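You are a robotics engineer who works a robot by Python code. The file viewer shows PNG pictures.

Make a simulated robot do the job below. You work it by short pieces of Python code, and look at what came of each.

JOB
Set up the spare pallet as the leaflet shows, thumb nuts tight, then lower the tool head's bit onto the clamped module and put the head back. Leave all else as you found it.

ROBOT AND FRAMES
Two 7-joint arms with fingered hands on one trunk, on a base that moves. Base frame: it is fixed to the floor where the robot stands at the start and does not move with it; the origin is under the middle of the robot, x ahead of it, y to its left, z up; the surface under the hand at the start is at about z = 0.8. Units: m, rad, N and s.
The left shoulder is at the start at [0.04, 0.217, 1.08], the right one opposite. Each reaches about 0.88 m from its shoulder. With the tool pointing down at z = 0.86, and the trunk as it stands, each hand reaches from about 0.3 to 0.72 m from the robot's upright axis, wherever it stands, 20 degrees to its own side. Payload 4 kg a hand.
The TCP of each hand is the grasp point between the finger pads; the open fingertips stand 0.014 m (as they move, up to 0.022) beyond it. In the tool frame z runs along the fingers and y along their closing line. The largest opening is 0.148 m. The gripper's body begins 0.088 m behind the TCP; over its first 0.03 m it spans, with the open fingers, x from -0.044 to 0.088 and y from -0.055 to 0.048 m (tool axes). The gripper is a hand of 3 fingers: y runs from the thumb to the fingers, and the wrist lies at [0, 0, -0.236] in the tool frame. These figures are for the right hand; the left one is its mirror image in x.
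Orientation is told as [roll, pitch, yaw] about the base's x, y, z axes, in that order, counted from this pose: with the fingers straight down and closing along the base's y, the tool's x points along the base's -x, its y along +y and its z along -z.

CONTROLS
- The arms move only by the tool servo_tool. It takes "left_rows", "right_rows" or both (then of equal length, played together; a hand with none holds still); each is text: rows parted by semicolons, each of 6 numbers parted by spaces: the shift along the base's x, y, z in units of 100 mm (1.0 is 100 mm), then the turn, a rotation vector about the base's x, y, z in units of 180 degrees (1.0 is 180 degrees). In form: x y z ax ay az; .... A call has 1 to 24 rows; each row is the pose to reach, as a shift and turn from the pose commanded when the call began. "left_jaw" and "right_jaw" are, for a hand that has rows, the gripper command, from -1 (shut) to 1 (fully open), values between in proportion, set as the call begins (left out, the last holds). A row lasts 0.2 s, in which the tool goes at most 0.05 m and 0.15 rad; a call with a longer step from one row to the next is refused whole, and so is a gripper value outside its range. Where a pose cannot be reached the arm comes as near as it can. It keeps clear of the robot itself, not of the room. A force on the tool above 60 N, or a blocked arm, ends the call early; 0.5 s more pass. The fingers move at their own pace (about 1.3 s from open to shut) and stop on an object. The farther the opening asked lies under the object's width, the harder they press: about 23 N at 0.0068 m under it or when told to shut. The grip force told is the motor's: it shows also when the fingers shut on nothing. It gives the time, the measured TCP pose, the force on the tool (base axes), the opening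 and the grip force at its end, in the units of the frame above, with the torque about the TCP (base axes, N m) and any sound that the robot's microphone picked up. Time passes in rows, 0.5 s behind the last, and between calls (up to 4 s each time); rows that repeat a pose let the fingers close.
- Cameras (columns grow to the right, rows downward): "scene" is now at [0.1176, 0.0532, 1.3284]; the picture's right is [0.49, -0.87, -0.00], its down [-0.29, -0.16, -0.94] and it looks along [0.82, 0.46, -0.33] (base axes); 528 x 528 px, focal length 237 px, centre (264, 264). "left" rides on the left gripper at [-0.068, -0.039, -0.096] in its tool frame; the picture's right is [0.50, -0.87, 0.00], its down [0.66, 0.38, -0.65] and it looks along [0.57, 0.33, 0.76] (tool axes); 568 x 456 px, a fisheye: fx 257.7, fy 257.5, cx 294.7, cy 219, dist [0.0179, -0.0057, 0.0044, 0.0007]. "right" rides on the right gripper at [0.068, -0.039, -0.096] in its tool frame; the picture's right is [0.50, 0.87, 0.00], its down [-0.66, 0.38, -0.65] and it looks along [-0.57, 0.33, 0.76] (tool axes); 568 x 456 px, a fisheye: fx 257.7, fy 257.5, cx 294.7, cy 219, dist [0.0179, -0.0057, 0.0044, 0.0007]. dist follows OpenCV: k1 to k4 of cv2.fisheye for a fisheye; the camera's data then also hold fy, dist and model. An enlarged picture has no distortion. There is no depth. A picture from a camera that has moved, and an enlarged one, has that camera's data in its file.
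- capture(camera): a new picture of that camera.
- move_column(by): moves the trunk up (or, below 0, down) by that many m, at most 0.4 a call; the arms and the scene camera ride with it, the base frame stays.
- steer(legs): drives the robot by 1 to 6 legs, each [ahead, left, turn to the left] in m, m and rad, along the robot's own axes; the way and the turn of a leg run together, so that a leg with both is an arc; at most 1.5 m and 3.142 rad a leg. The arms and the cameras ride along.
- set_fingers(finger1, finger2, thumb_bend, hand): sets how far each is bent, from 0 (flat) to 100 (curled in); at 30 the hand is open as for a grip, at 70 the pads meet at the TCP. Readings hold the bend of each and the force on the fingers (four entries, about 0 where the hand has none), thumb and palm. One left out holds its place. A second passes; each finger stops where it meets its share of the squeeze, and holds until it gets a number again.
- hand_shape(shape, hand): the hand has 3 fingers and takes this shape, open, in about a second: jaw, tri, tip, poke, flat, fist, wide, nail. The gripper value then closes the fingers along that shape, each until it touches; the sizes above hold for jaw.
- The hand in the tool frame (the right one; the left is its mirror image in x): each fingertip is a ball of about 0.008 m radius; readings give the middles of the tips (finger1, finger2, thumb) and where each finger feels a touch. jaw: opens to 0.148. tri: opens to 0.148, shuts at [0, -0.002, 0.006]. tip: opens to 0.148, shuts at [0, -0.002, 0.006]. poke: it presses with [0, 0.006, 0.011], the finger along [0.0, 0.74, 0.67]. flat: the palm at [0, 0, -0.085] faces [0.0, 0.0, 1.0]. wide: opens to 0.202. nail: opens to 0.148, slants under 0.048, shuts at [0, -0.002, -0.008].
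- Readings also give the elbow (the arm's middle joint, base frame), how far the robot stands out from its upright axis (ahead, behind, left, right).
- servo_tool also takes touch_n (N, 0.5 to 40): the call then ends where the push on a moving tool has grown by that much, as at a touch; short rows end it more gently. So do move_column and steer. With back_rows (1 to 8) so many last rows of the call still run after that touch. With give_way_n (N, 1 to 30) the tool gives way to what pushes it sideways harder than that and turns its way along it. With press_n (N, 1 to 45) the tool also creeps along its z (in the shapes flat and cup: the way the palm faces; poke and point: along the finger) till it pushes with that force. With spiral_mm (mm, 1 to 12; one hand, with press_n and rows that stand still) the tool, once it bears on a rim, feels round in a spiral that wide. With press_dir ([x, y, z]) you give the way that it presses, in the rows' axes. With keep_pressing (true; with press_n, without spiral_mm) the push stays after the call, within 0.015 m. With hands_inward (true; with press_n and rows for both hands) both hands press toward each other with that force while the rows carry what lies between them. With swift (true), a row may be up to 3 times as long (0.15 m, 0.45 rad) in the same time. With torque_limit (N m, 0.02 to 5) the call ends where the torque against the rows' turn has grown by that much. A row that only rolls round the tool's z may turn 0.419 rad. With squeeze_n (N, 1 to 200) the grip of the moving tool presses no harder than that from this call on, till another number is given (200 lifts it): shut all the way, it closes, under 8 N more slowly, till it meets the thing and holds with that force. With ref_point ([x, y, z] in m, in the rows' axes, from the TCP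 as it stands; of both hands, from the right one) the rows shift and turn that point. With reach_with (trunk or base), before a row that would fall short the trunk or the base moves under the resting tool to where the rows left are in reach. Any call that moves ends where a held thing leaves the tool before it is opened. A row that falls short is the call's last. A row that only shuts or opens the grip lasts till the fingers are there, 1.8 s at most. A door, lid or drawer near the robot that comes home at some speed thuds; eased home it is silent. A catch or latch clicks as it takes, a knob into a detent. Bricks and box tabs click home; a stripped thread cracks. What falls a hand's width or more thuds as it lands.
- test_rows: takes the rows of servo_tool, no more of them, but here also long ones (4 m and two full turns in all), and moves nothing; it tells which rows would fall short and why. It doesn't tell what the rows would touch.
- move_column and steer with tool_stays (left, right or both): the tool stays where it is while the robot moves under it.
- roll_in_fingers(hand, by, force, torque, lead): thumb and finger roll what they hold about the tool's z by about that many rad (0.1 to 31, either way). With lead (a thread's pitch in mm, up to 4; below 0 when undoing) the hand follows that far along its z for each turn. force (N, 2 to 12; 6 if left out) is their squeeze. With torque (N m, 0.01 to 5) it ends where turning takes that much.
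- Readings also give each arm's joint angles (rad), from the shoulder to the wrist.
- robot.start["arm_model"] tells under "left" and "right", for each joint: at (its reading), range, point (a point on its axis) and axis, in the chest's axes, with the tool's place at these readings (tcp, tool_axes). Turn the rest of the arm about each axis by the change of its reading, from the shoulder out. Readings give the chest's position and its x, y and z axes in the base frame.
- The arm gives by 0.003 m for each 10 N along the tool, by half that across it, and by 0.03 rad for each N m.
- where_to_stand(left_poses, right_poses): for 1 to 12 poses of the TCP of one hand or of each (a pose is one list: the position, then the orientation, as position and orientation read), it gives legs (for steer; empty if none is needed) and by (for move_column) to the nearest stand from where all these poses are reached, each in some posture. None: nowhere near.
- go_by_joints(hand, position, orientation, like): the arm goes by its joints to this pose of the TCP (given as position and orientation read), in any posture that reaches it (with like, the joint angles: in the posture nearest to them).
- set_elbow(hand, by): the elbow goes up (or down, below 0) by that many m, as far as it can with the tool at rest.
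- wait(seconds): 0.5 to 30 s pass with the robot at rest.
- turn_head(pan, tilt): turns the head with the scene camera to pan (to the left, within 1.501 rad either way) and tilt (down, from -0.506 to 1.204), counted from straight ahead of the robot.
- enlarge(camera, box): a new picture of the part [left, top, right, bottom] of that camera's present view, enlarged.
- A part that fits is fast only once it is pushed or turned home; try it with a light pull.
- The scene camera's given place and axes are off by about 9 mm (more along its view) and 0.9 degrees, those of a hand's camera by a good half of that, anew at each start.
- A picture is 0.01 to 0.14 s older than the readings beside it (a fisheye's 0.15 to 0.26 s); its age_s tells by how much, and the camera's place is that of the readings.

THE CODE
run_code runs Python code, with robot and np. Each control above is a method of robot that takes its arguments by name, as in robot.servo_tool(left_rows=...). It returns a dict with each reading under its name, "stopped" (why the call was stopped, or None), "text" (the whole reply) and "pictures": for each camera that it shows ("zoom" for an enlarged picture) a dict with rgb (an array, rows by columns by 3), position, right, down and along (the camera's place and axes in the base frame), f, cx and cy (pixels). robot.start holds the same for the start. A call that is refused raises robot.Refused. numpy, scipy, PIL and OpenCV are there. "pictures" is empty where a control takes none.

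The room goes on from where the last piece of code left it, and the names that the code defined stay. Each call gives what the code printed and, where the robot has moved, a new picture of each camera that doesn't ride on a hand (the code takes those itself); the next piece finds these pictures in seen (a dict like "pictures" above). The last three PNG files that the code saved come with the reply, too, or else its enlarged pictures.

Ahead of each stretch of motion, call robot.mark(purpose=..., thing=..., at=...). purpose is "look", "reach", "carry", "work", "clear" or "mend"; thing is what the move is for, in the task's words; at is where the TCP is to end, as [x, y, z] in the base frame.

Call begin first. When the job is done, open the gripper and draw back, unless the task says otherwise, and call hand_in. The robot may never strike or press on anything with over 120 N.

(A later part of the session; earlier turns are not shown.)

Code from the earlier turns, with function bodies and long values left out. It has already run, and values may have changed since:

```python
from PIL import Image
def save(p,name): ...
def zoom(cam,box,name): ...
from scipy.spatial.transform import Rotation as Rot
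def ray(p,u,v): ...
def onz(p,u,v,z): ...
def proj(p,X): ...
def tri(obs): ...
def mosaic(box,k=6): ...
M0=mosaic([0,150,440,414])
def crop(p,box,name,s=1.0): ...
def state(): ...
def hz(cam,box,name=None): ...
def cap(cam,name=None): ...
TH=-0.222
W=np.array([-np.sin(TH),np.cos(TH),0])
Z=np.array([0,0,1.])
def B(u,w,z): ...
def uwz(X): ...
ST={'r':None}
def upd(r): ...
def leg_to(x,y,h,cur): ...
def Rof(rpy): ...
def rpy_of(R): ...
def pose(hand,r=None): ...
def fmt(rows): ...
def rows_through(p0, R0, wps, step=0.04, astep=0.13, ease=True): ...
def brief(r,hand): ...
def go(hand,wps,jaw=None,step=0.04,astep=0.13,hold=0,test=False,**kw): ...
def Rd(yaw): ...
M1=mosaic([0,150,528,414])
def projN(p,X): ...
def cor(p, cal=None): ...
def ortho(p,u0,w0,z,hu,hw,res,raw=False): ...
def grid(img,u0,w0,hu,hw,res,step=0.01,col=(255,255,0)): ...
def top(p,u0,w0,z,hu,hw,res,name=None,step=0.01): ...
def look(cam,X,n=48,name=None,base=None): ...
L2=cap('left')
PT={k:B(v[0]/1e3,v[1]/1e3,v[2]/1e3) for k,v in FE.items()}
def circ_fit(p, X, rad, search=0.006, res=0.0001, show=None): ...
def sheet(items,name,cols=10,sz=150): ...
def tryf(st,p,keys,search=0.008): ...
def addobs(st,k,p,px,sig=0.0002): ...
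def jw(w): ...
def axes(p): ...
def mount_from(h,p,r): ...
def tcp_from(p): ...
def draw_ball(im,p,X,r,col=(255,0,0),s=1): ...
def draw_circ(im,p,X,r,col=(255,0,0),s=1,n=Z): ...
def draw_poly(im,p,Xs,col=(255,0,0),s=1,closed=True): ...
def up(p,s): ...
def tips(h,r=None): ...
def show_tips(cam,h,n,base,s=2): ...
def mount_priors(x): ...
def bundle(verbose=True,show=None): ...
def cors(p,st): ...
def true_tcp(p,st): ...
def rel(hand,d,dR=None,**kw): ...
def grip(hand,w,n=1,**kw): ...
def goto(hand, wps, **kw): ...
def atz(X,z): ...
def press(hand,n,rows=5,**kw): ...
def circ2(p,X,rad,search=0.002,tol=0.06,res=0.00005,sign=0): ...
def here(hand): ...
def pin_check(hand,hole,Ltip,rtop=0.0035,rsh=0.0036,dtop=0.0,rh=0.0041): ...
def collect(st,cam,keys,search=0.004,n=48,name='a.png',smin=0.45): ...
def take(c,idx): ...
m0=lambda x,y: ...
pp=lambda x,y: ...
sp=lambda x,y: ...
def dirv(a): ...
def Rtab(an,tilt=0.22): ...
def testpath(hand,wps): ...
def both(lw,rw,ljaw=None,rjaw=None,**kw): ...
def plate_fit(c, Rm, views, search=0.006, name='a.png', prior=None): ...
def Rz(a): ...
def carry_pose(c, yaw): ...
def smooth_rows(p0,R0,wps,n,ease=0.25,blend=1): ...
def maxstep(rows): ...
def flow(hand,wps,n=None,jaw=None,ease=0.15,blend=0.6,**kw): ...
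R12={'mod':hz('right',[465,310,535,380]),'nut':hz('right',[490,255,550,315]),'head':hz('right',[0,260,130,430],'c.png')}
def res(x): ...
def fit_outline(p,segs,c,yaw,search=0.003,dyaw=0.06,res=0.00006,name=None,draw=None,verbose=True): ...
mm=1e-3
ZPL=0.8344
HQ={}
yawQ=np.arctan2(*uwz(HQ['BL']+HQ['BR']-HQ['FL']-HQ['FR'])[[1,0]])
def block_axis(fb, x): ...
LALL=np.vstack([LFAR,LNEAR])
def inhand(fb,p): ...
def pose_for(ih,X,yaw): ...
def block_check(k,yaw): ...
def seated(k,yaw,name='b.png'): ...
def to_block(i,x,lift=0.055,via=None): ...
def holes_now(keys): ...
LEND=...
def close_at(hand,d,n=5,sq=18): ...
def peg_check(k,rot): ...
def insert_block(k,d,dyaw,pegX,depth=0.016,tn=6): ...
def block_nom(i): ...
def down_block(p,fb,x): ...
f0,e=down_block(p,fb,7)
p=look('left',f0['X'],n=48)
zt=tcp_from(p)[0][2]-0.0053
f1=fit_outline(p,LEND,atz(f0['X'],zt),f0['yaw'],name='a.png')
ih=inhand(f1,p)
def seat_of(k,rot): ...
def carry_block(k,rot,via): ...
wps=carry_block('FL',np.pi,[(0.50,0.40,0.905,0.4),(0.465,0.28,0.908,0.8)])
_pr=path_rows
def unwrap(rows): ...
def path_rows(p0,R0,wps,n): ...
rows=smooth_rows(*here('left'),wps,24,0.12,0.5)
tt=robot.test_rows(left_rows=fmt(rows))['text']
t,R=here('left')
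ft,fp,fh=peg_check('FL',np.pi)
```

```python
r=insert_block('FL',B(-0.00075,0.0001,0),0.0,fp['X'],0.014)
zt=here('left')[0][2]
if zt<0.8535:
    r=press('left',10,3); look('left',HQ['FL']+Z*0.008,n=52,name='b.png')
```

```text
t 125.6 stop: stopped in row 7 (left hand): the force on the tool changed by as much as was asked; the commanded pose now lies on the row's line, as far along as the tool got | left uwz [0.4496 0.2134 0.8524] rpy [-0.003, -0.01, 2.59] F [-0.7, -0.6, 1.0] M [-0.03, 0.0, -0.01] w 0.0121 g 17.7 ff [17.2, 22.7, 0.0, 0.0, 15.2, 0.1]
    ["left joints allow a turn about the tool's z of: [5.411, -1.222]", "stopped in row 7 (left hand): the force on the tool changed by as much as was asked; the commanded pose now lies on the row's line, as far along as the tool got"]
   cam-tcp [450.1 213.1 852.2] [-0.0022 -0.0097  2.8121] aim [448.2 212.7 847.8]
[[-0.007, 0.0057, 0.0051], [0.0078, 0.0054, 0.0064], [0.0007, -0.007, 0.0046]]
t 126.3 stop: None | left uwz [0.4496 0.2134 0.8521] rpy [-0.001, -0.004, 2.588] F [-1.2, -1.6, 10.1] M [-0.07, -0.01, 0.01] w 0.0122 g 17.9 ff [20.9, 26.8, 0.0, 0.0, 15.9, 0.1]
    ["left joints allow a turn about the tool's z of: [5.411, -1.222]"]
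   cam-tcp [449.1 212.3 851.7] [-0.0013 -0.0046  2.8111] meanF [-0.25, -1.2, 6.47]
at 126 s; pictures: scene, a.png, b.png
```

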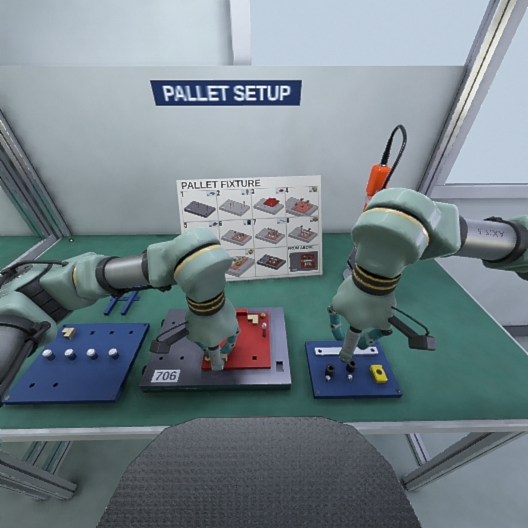

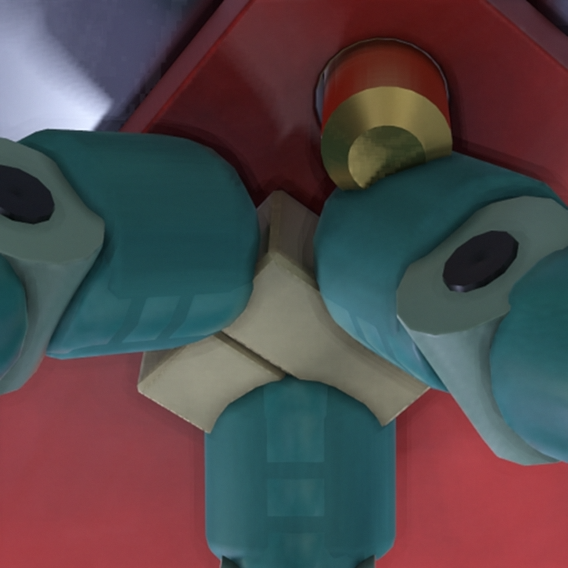

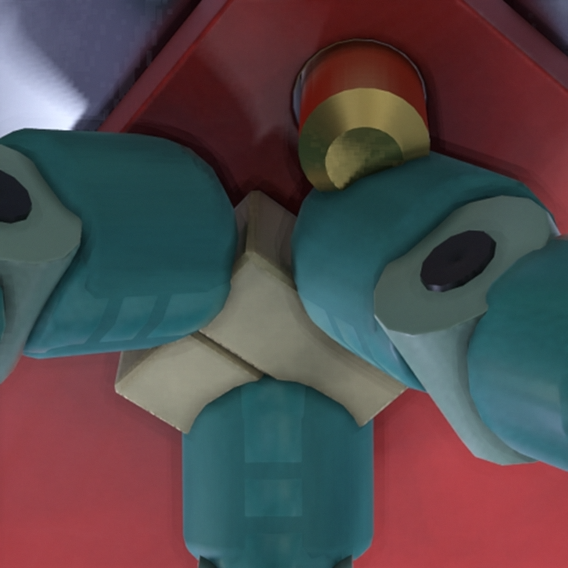

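```python
t,R=here('left')
robot.mark(purpose='clear',thing='third corner block',at=list(t+Z*0.05))
r=grip('left',0.022); print(r.get('left_touch'))
look('left',HQ['FL']+Z*0.008,n=52,name='a.png');
```

```text
t 128.5 stop: None | left uwz [0.4501 0.2137 0.8522] rpy [0.001, -0.006, 2.587] F [1.8, -1.3, 1.2] M [0.01, -0.03, 0.0] w 0.0226 g 0.1 ff [0.4, 0.3, 0.1, 0.0, 2.3, 0.0]
    ["left joints allow a turn about the tool's z of: [5.411, -1.222]"]
   tips [[-0.0151, 0.0088, 0.0049], [0.0157, 0.009, 0.0049], [-0.0002, -0.0164, 0.0057]]
[[-0.013, 0.0095, 0.0155], None, [-0.0063, -0.0172, 0.0054]]
at 128 s; pictures: scene, a.png
```

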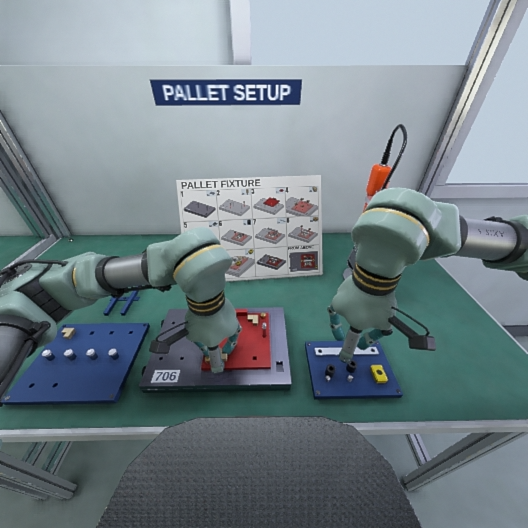

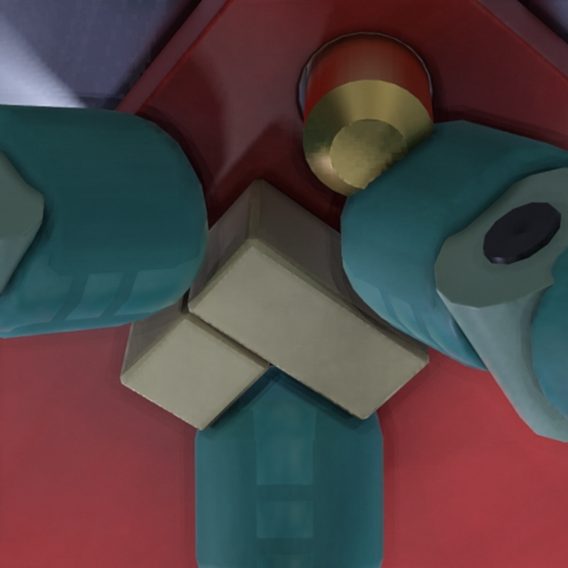

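```python
t,R=here('left'); a=t+dirv(np.radians(302))*0.0013
r=goto('left',[(a+Z*0.003,None),(a+Z*0.02,None,0.009),(a+Z*0.06,None,0.03)])
A,RA=block_axis(block_nom(3),0); t,R=here('left')
robot.mark(purpose='reach',thing='fourth corner block',at=list(atz(A,0.829)))
wps=[(B(0.48,0.34,0.908),Rd(1.8)),(B(0.515,0.5,0.895),Rd(0.4)),(atz(A,0.88),RA),(atz(A,0.852),RA,0.02)]
print(maxstep(smooth_rows(t,R,wps,20,0.15,0.6)))
r=flow('left',wps,n=20,swift=True,jaw=jw(0.028))
p=look('left',block_nom(3)['X'],n=48); fb=fit_outline(p,LALL,block_nom(3)['X'],0.0105,0.004,0.03,name='a.png')
seated('FL',yawQ+np.pi,'b.png'); ps=look('scene',PT['E']+Z*0.012,n=44,name='c.png'); fs=circ2(ps,PT['E']+Z*0.0215,0.0034,0.004); print(uwz(fs['X']-PT['E'])*1e3,fs['s'])
```

```text
t 129.9 stop: None | left uwz [0.4483 0.2135 0.9068] rpy [-0.001, -0.004, 2.59] F [-0.1, 0.3, 0.7] M [0.01, 0.03, -0.03] w 0.0219 g 0.1 ff [0.1, 0.0, 0.1, 0.1, 0.0, 0.1]
    ["left joints allow a turn about the tool's z of: [5.236, -1.222]"]
   cam-tcp [448.9 212.8 906.2] [-0.0012 -0.0047  2.8115] aim [450.3 212.  912.1]
(np.float64(0.023609620919265755), np.float64(0.1823511309894385))
t 135.0 stop: None | left uwz [0.5269 0.5735 0.8522] rpy [-0.002, 0.001, -0.473] F [-0.6, 0.5, -0.2] M [0.0, 0.03, 0.02] w 0.0269 g 0.1 ff [0.0, 0.2, 0.0, 0.0, 0.1, 0.0]
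    ["left joints allow a turn about the tool's z of: [1.047, -5.061]"]
   rows 20 cam-tcp [527.5 573.  852.4] aim [526.9 574.7 852. ]
outline [530.67 572.58 823.7 ] yaw 0.0094 score 0.53
[ 0.125  0.875 21.5  ] 0.8693512082099915
at 135 s; pictures: scene, a.png, b.png, c.png
```

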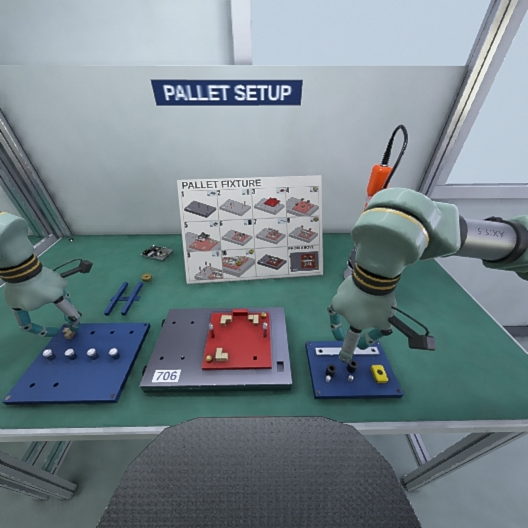

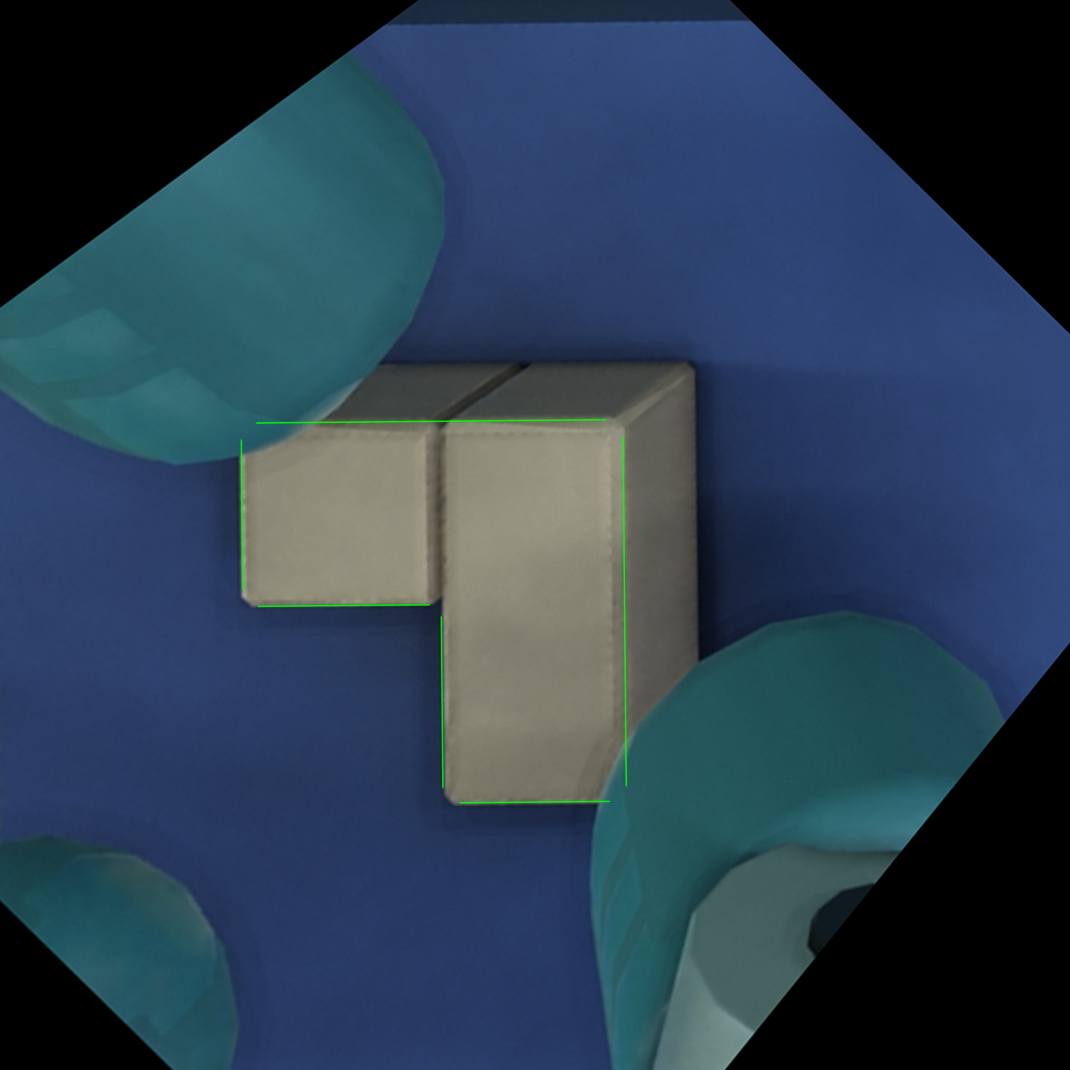

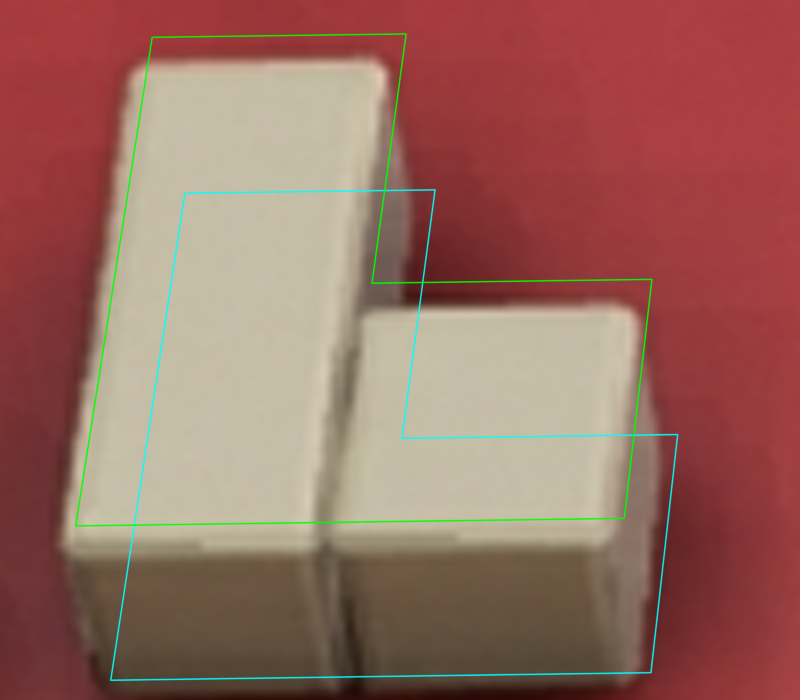

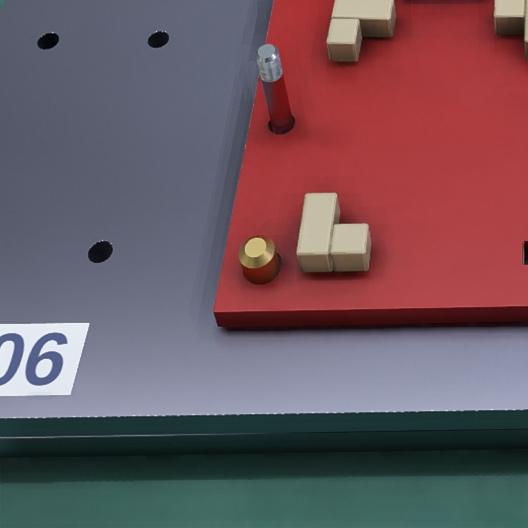

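```python
NOMX=block_nom(3)['X']
f0,e=down_block(p,fb,0)
dz=tcp_from(cap('left'))[0][2]-0.8289
d=B(e[0]*mm,e[1]*mm,0)+dirv(np.radians(-45))*dz*0.72; print(uwz(d)*1e3)
if np.linalg.norm(d)<0.0035:
    r=close_at('left',d*0.9)
    p=look('left',f0['X'],n=48); zt=tcp_from(p)[0][2]-0.0053; f1=fit_outline(p,LEND,atz(f0['X'],zt),f0['yaw'],name='a.png'); ih=inhand(f1,p); print(ih[0])
    wps=carry_block('FR',-np.pi/2,[(0.485,0.38,0.905,0.4),(0.455,0.22,0.908,0.85)])
    rows=smooth_rows(*here('left'),wps,20,0.15,0.6); print(maxstep(rows)); print(robot.test_rows(left_rows=fmt(rows))['text'])
```

```text
t 137.6 stop: stopped in row 10 (left hand): the force on the tool changed by as much as was asked; the commanded pose now lies on the row's line, as far along as the tool got | left uwz [0.5284 0.5769 0.8286] rpy [0.0, 0.001, -0.473] F [-0.5, 0.2, -0.5] M [0.02, -0.04, -0.01] w 0.0281 g 0.0 ff [0.0, 0.0, 0.0, 0.0, 0.1, 0.0]
    ["left joints allow a turn about the tool's z of: [1.047, -5.061]", "stopped in row 10 (left hand): the force on the tool changed by as much as was asked; the commanded pose now lies on the row's line, as far along as the tool got"]
   cam-tcp [528.  576.  828.8] [-0.0009  0.0014 -0.2509] aim [527.3 575.  825. ]
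None
outline [531.05 572.71 823.7 ] yaw 0.0087 score 0.71
axis off [ 1.0725 -0.0677 -5.2446]
[ 1.0952 -0.0903  0.    ]
t 139.6 stop: None | left uwz [0.5287 0.5754 0.8304] rpy [-0.002, 0.001, -0.473] F [-0.8, -0.2, -0.6] M [0.01, -0.02, -0.01] w 0.0119 g 17.3 ff [15.4, 16.6, 0.0, 0.1, 15.4, 0.0]
    ["left joints allow a turn about the tool's z of: [1.047, -5.061]"]
[[-0.0059, 0.0048, 0.0045], [0.0072, 0.0039, 0.0054], [0.0011, -0.0078, 0.0057]]
outline [530.91 573.49 823.51] yaw 0.0454 score 0.71
[-0.0022 -0.0009  0.0053]
(np.float64(0.04194288413897207), np.float64(0.1348281142795809))
every row is in reach
left fingertips at the last pose, as now bent (base frame): [[0.469, 0.026, 0.858], [0.481, 0.045, 0.857], [0.459, 0.045, 0.858]]
at 140 s; pictures: scene, b.png, a.png
```

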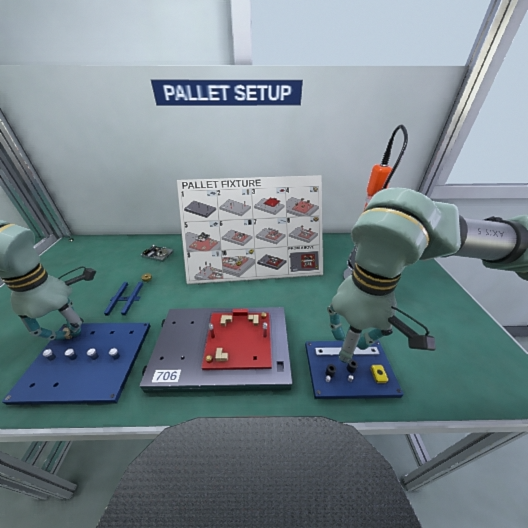

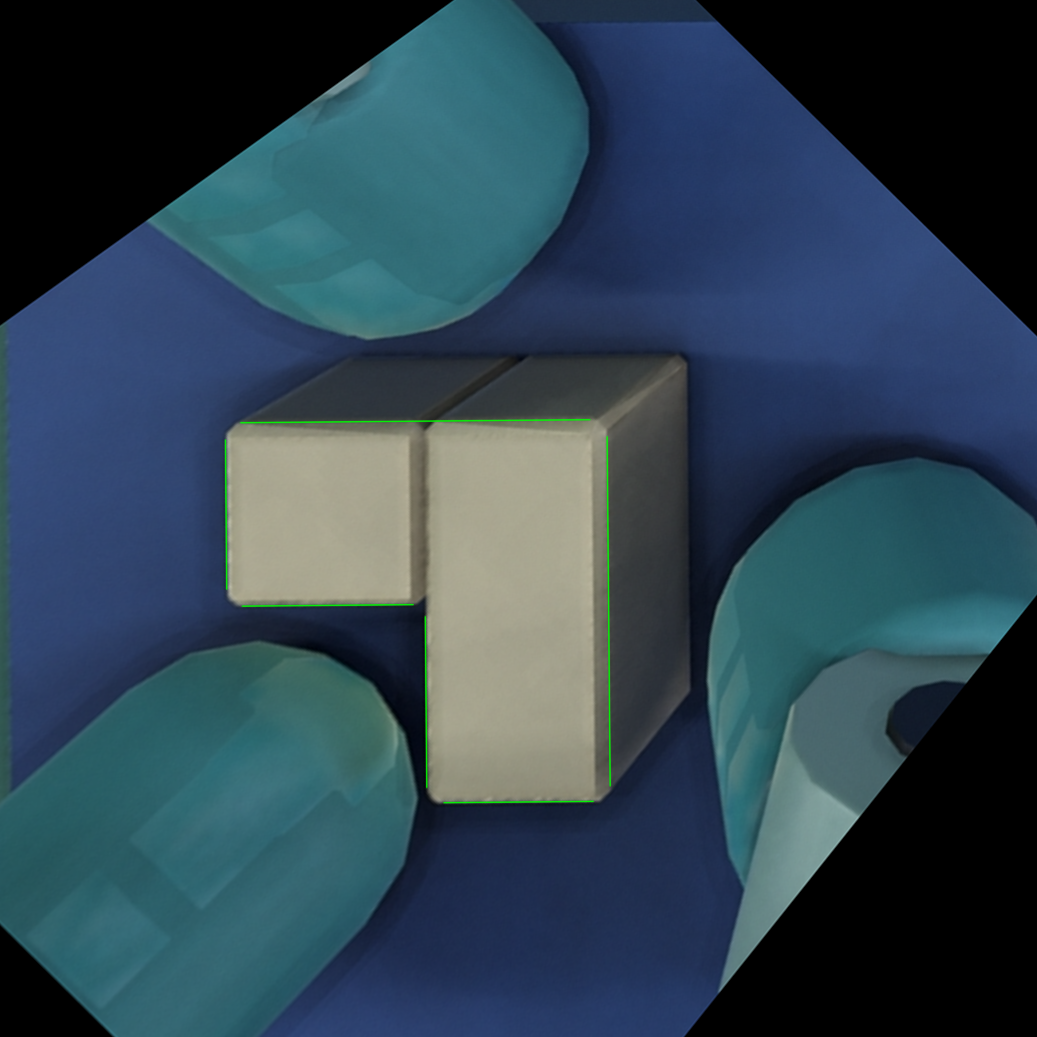

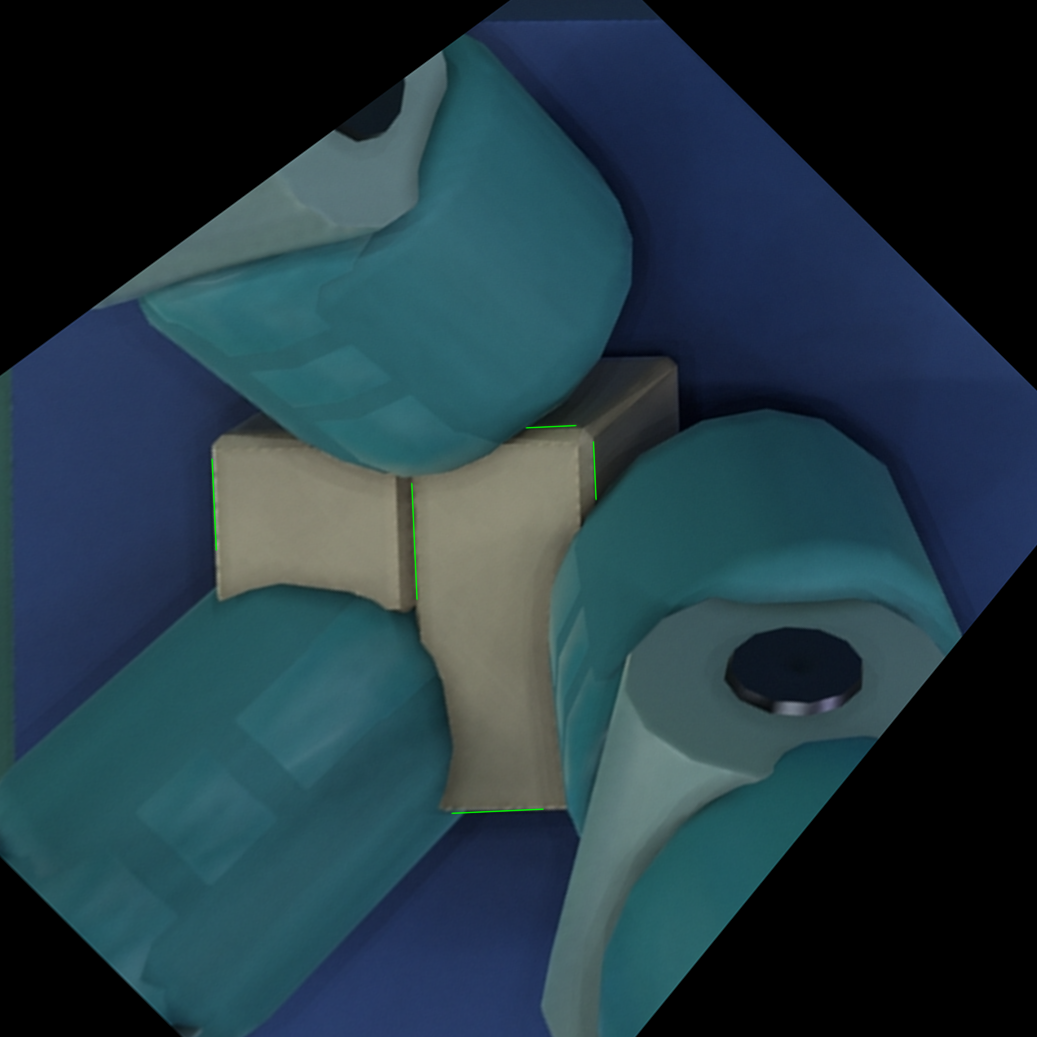

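```python
def flow(hand,wps,n=None,jaw=None,ease=0.15,blend=0.6,hold=1,**kw):
    p0,R0=here(hand); lim=(0.049,0.2 if kw.get('swift') else 0.147)
    if n is None:
        n=max(2,int(path_rows(p0,R0,wps,None)*(0.75 if kw.get('swift') else 1)))
        while True:
            a,b=maxstep(smooth_rows(p0,R0,wps,n,ease,blend))
            if a<lim[0] and b<lim[1]: break
            n+=1
    rows=smooth_rows(p0,R0,wps,n,ease,blend); rows=np.vstack([rows]+[rows[-1:]]*min(hold,24-n)); a={hand+'_rows':fmt(rows)}
    if jaw is not None: a[hand+'_jaw']=jaw
    r=upd(robot.servo_tool(**a,**kw)); brief(r,hand)
    t,R=here(hand); print('   rows',n,'cam-tcp',(uwz(t)*1e3).round(1),'aim',(uwz(wps[-1][0])*1e3).round(1)); return r
r=flow('left',wps,n=20)
ft,fp,fh=peg_check('FR',-np.pi/2)
```

```text
t 144.7 stop: None | left uwz [0.451  0.1411 0.8642] rpy [-0.001, -0.001, -2.078] F [0.3, -0.7, -0.2] M [0.0, 0.0, -0.02] w 0.0117 g 17.9 ff [14.6, 17.8, 0.0, 0.1, 15.3, 0.0]
    ["left joints allow a turn about the tool's z of: [0.873, -5.76]"]
   rows 20 cam-tcp [449.9 140.9 863.7] aim [450.2 140.2 862.9]
outline [447.6  138.85 857.96] yaw -1.5489 score 0.62
outline [447.59 138.82 839.56] yaw -1.5489 score 0.79
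outline [450.24 140.88 834.4 ] yaw -1.5618 score 0.66
hand: hole-peg [ 2.65  2.06 -5.16] hole-top [  2.64   2.04 -23.56] yaw err 0.0129
at 145 s; pictures: scene, a.png, b.png, c.png
```

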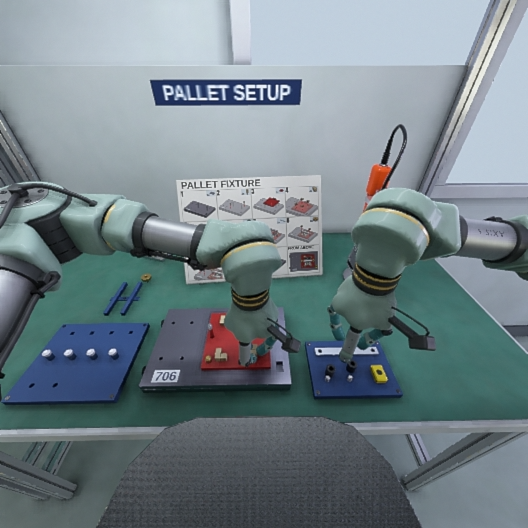

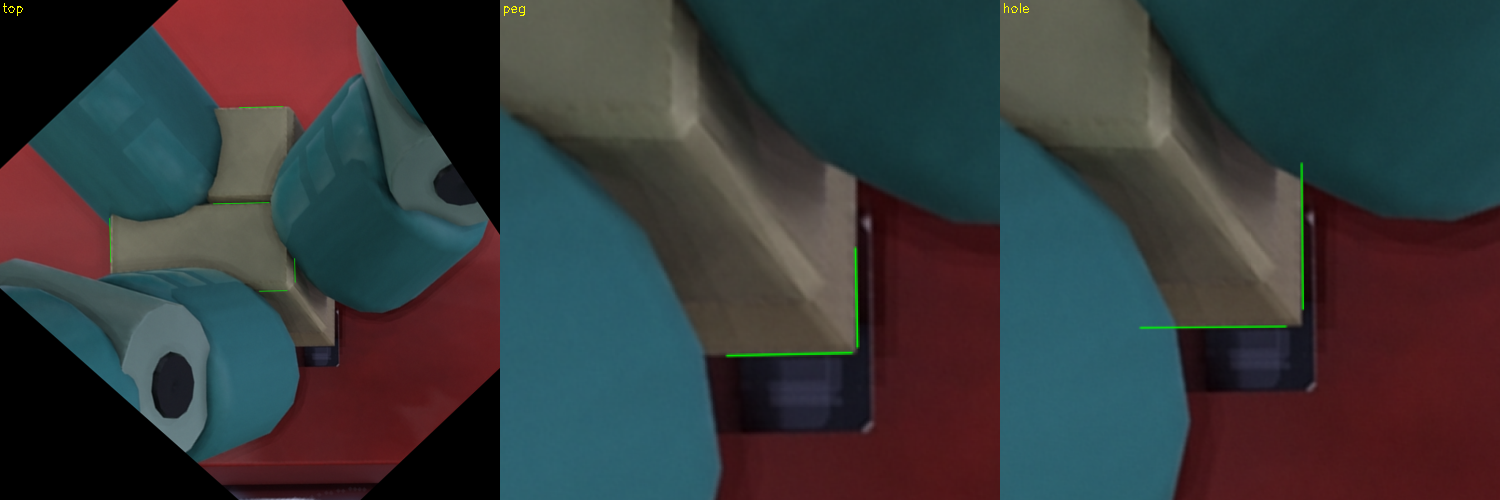

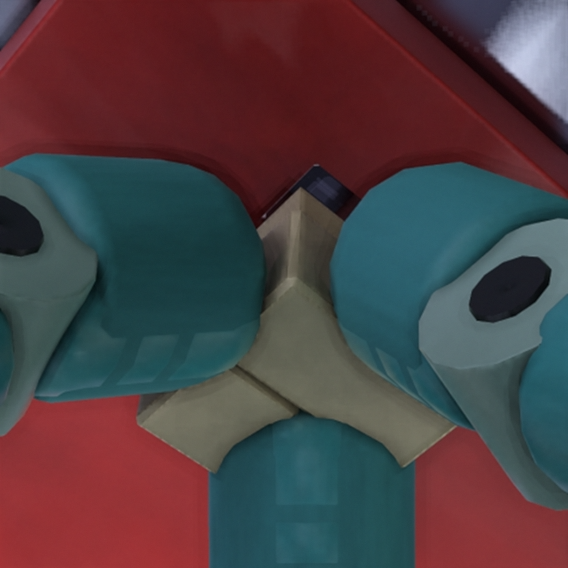

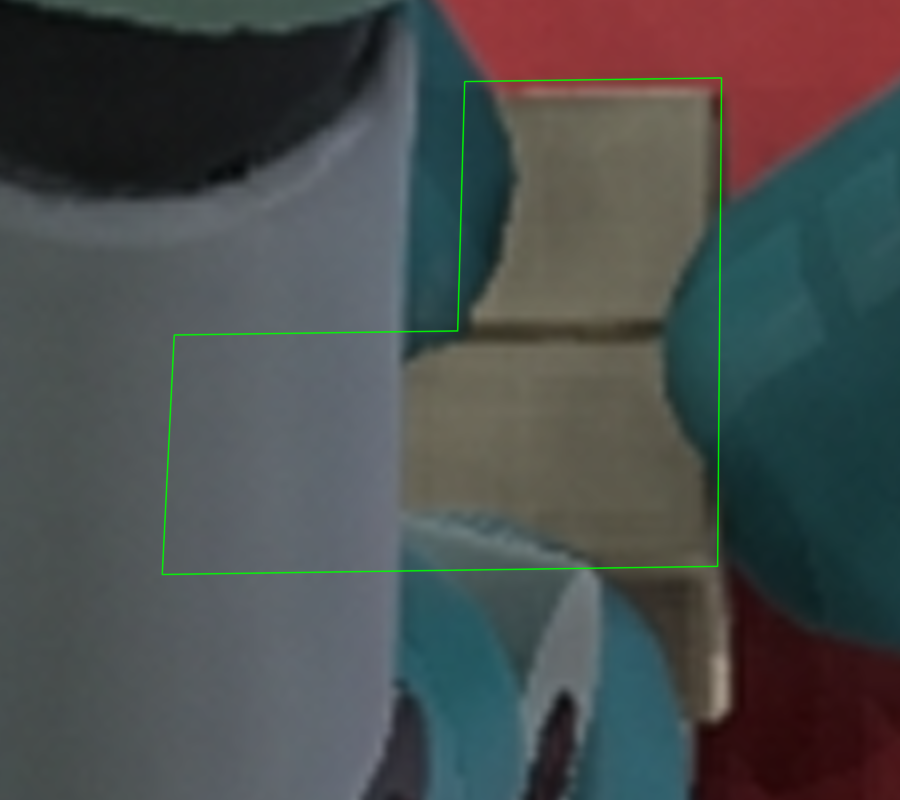

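```python
r=insert_block('FR',B(-0.0011,0.0002,0),-0.01,fp['X'],0.016,5)
zt=here('left')[0][2]
if zt<0.8538:
    r=press('left',10,3); look('left',HQ['FR']+Z*0.008,n=52,name='b.png')
```

```text
t 146.8 stop: stopped in row 8 (left hand): the force on the tool changed by as much as was asked; the commanded pose now lies on the row's line, as far along as the tool got | left uwz [0.4494 0.142  0.8525] rpy [-0.003, -0.001, -2.088] F [-0.2, -1.1, 0.9] M [-0.01, 0.0, 0.02] w 0.012 g 18.6 ff [15.2, 21.2, 0.0, 0.0, 16.9, 0.0]
    ["left joints allow a turn about the tool's z of: [0.873, -5.76]", "stopped in row 8 (left hand): the force on the tool changed by as much as was asked; the commanded pose now lies on the row's line, as far along as the tool got"]
   cam-tcp [449.  141.3 852.6] [-0.0029 -0.001  -1.8653] aim [448.8 141.1 847.7]
[[-0.0053, 0.0047, 0.0052], [0.0081, 0.0044, 0.0062], [0.001, -0.0071, 0.0056]]
t 148.1 stop: None | left uwz [0.4494 0.1417 0.8522] rpy [0.004, 0.002, -2.091] F [0.6, 1.3, 10.6] M [0.09, -0.01, 0.0] w 0.0121 g 18.3 ff [15.4, 27.7, 0.1, 0.0, 20.3, 0.0]
    ["left joints allow a turn about the tool's z of: [0.873, -5.76]"]
   cam-tcp [448.9 141.1 852.1] [ 0.0031  0.0015 -1.8701] meanF [0.98, 1.14, 8.76]
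at 148 s; pictures: scene, a.png, b.png
```

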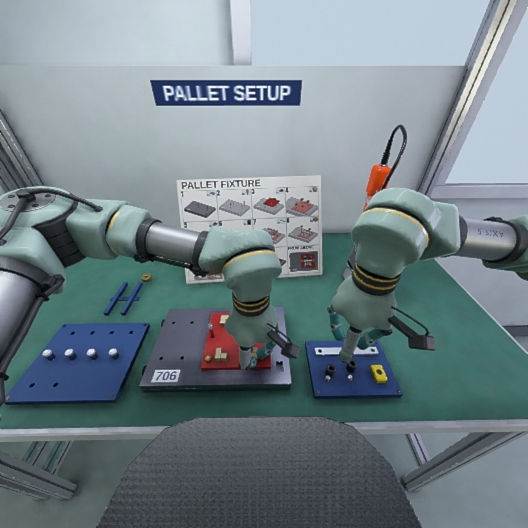

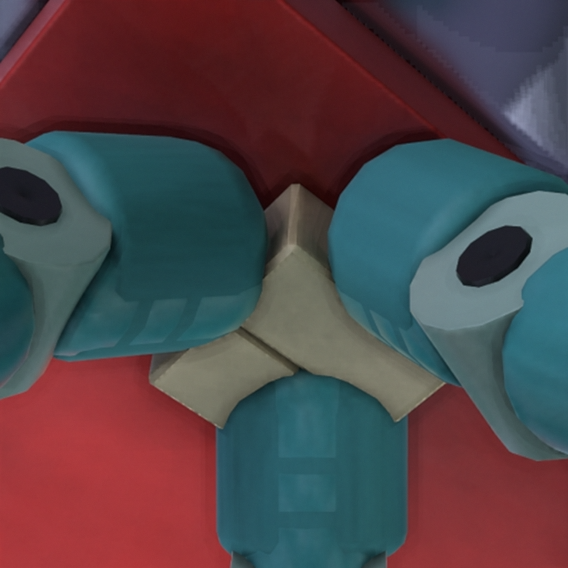

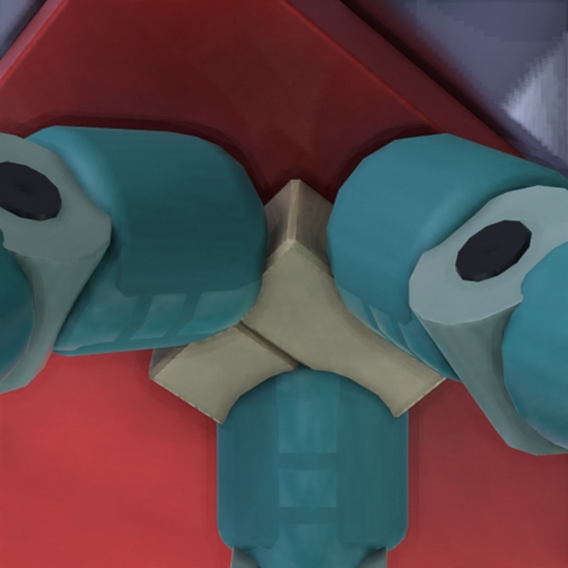

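```python
t,R=here('left')
robot.mark(purpose='clear',thing='fourth corner block',at=list(t+Z*0.05))
r=grip('left',0.029)
Mm=cors(M1,'M1')
ims=[top(p,0.885,0.505,0.811,0.065,0.075,0.0002,step=0.01) for p in (Mm,cors(M0,'M0'),cors(R12['mod'],'R12'))]
Image.fromarray(np.hstack(ims[:2])).save('a.png'); Image.fromarray(up(R12['mod'],1.6)).save('b.png')
crop(M1,[820,550,1080,720],'c.png',5)
```

```text
t 150.5 stop: None | left uwz [0.4489 0.1415 0.8539] rpy [0.003, 0.0, -2.093] F [0.1, 0.3, 2.1] M [-0.06, -0.01, -0.01] w 0.0295 g 0.0 ff [2.0, 0.5, 0.0, 0.1, 0.0, 0.0]
    ["left joints allow a turn about the tool's z of: [0.873, -5.76]"]
   tips [[-0.0204, 0.0117, 0.0062], [0.0201, 0.0112, 0.0053], [0.0005, -0.0213, 0.0052]]
at 150 s; pictures: scene, a.png, b.png, c.png
```

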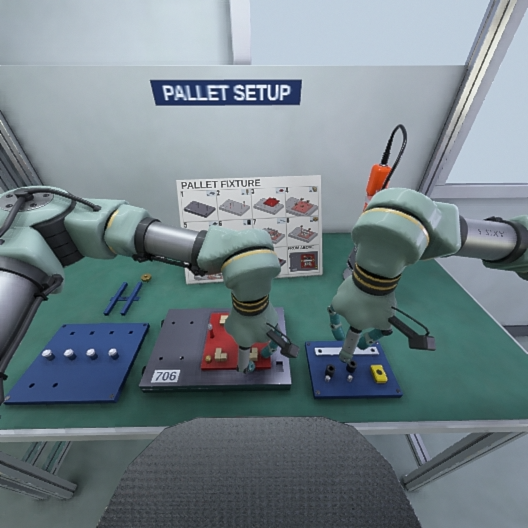

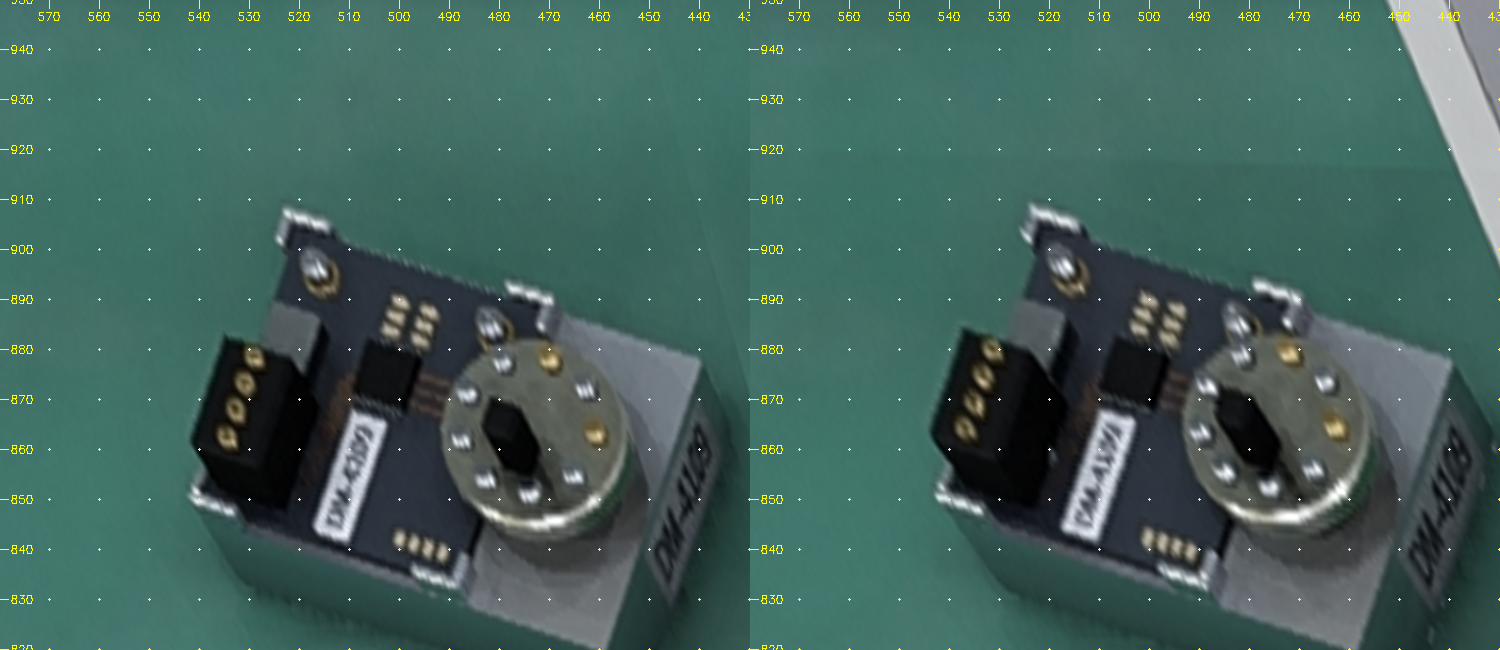

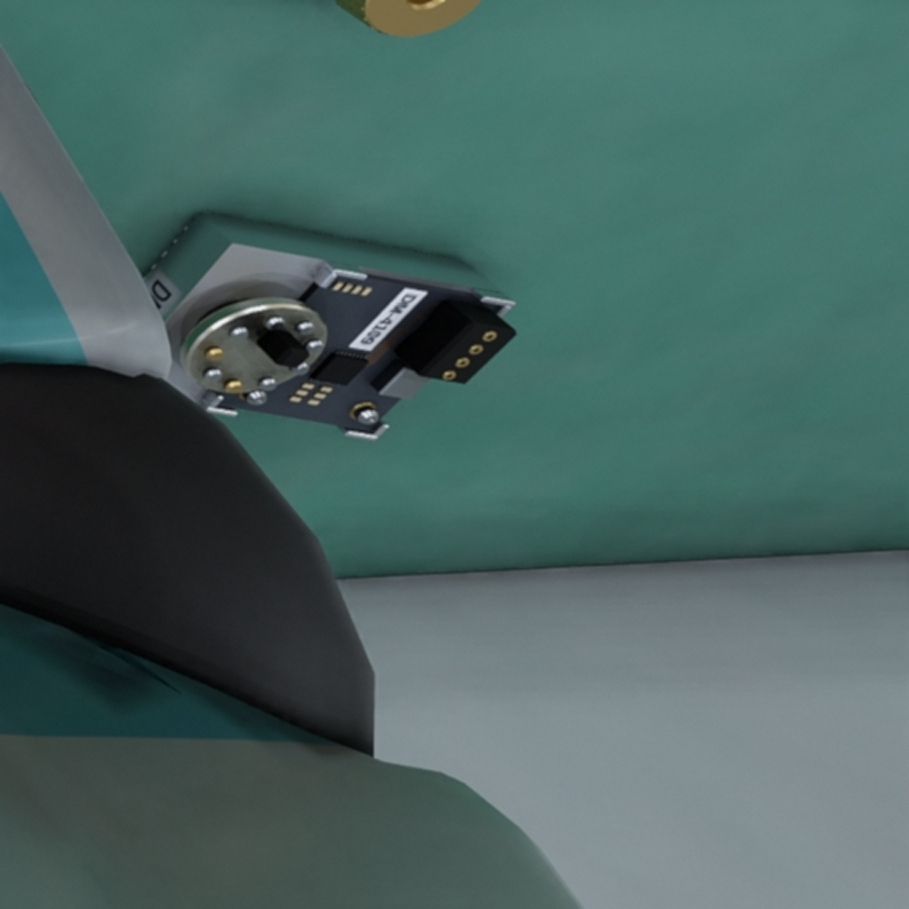

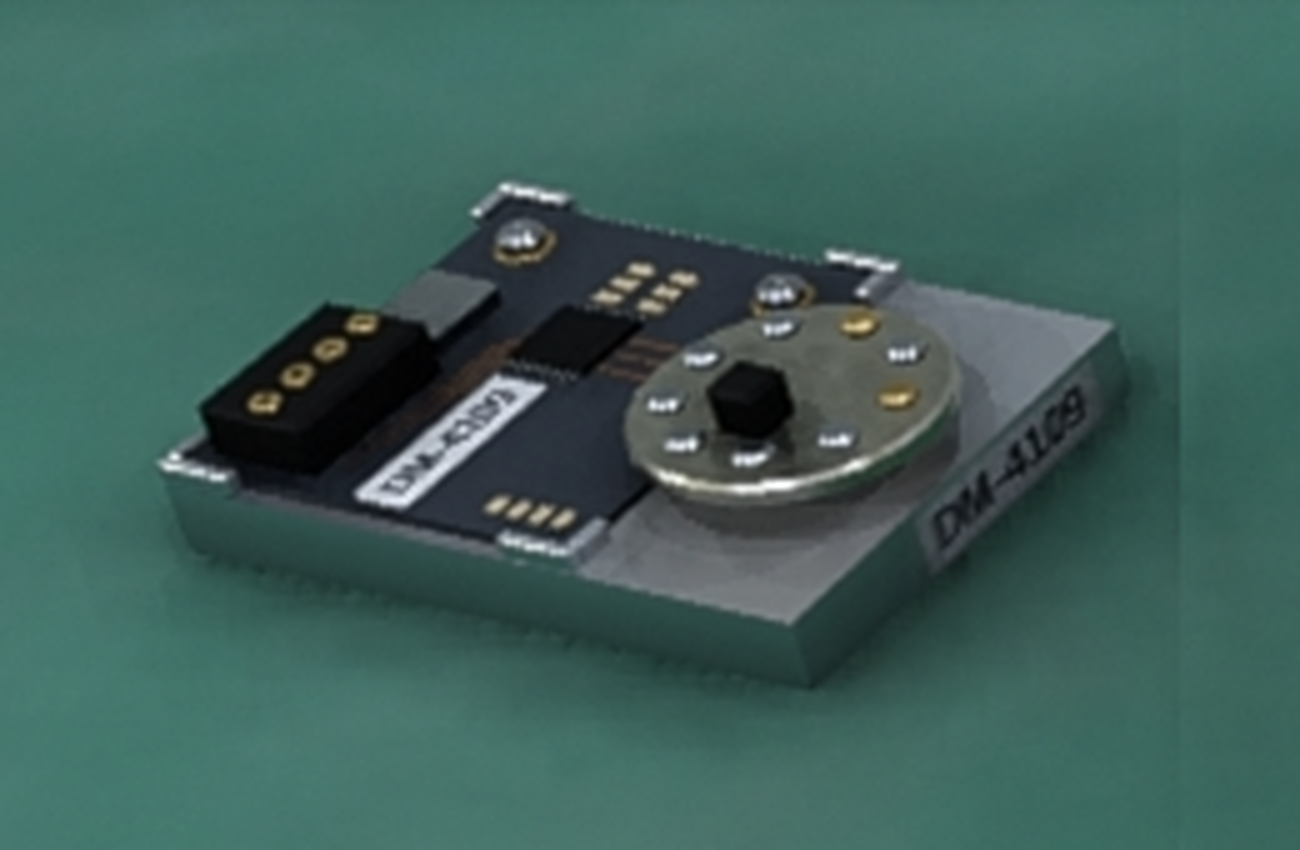

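```python
S=cap('scene')
print('edge',[uwz(onz(cors(M1,'M1'),x,y,0.8)).round(3) for x,y in ()], [uwz(onz(cor(S),x,y,0.8)).round(3) for x,y in ((30,427),(450,421))])
def base_now():
    x,y,h=ST['r']['robot x, y, heading']; return np.array([x,y,0]),h
def as_if(stand,p,R):
    b,h=base_now(); c=B(stand[0],stand[1],0); dR=Rot.from_rotvec(Z*(h-(TH+stand[2]))).as_matrix()
    return b+dR@(np.array(p)-c),dR@R
def test_at(hand,stand,wps,pre=()):
    p0,R0=here(hand); L=list(pre)+[as_if(stand,p,R) for p,R in wps]
    rows=unwrap([list((np.array(p)-p0)*10)+list(Rot.from_matrix(R@R0.T).as_rotvec()/np.pi) for p,R in L])
    print(stand,robot.test_rows(**{hand+'_rows':fmt(rows)})['text'].split('\n')[0])
mod=B(0.859,0.483,0.817); ym=np.radians(70.7)
for stand in ((0.12,0.25,-0.35),(0.12,0.22,-0.5),(0.10,0.22,-0.6)):
    for psi in (np.radians(-90),np.radians(30)):
        mid=[(B(0.5,0.4,0.93),Rd(-1.0))]
        test_at('left',stand,[(B(0.67,0.4,0.93),Rd((psi+ym)/2)),(mod+Z*0.05,Rd(psi+ym)),(mod,Rd(psi+ym)),(B(0.68,0.36,0.92),Rd(psi+ym/2)),(B(0.494,0.176,0.91),Rd(psi)),(B(0.494,0.176,0.85),Rd(psi))],pre=mid)
hz('right',[380,0,568,188],'a.png'); cap('right','b.png')
Image.fromarray(up(L2,2)).save('c.png')
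```

```text
edge [] [array([0.34 , 0.537, 0.8  ]), array([ 0.345, -0.216,  0.8  ])]
(0.12, 0.25, -0.35) every row is in reach
(0.12, 0.25, -0.35) every row is in reach
(0.12, 0.22, -0.5) every row is in reach
(0.12, 0.22, -0.5) every row is in reach
(0.1, 0.22, -0.6) every row is in reach
(0.1, 0.22, -0.6) every row is in reach
at 150 s; pictures: scene, a.png, b.png, c.png
```

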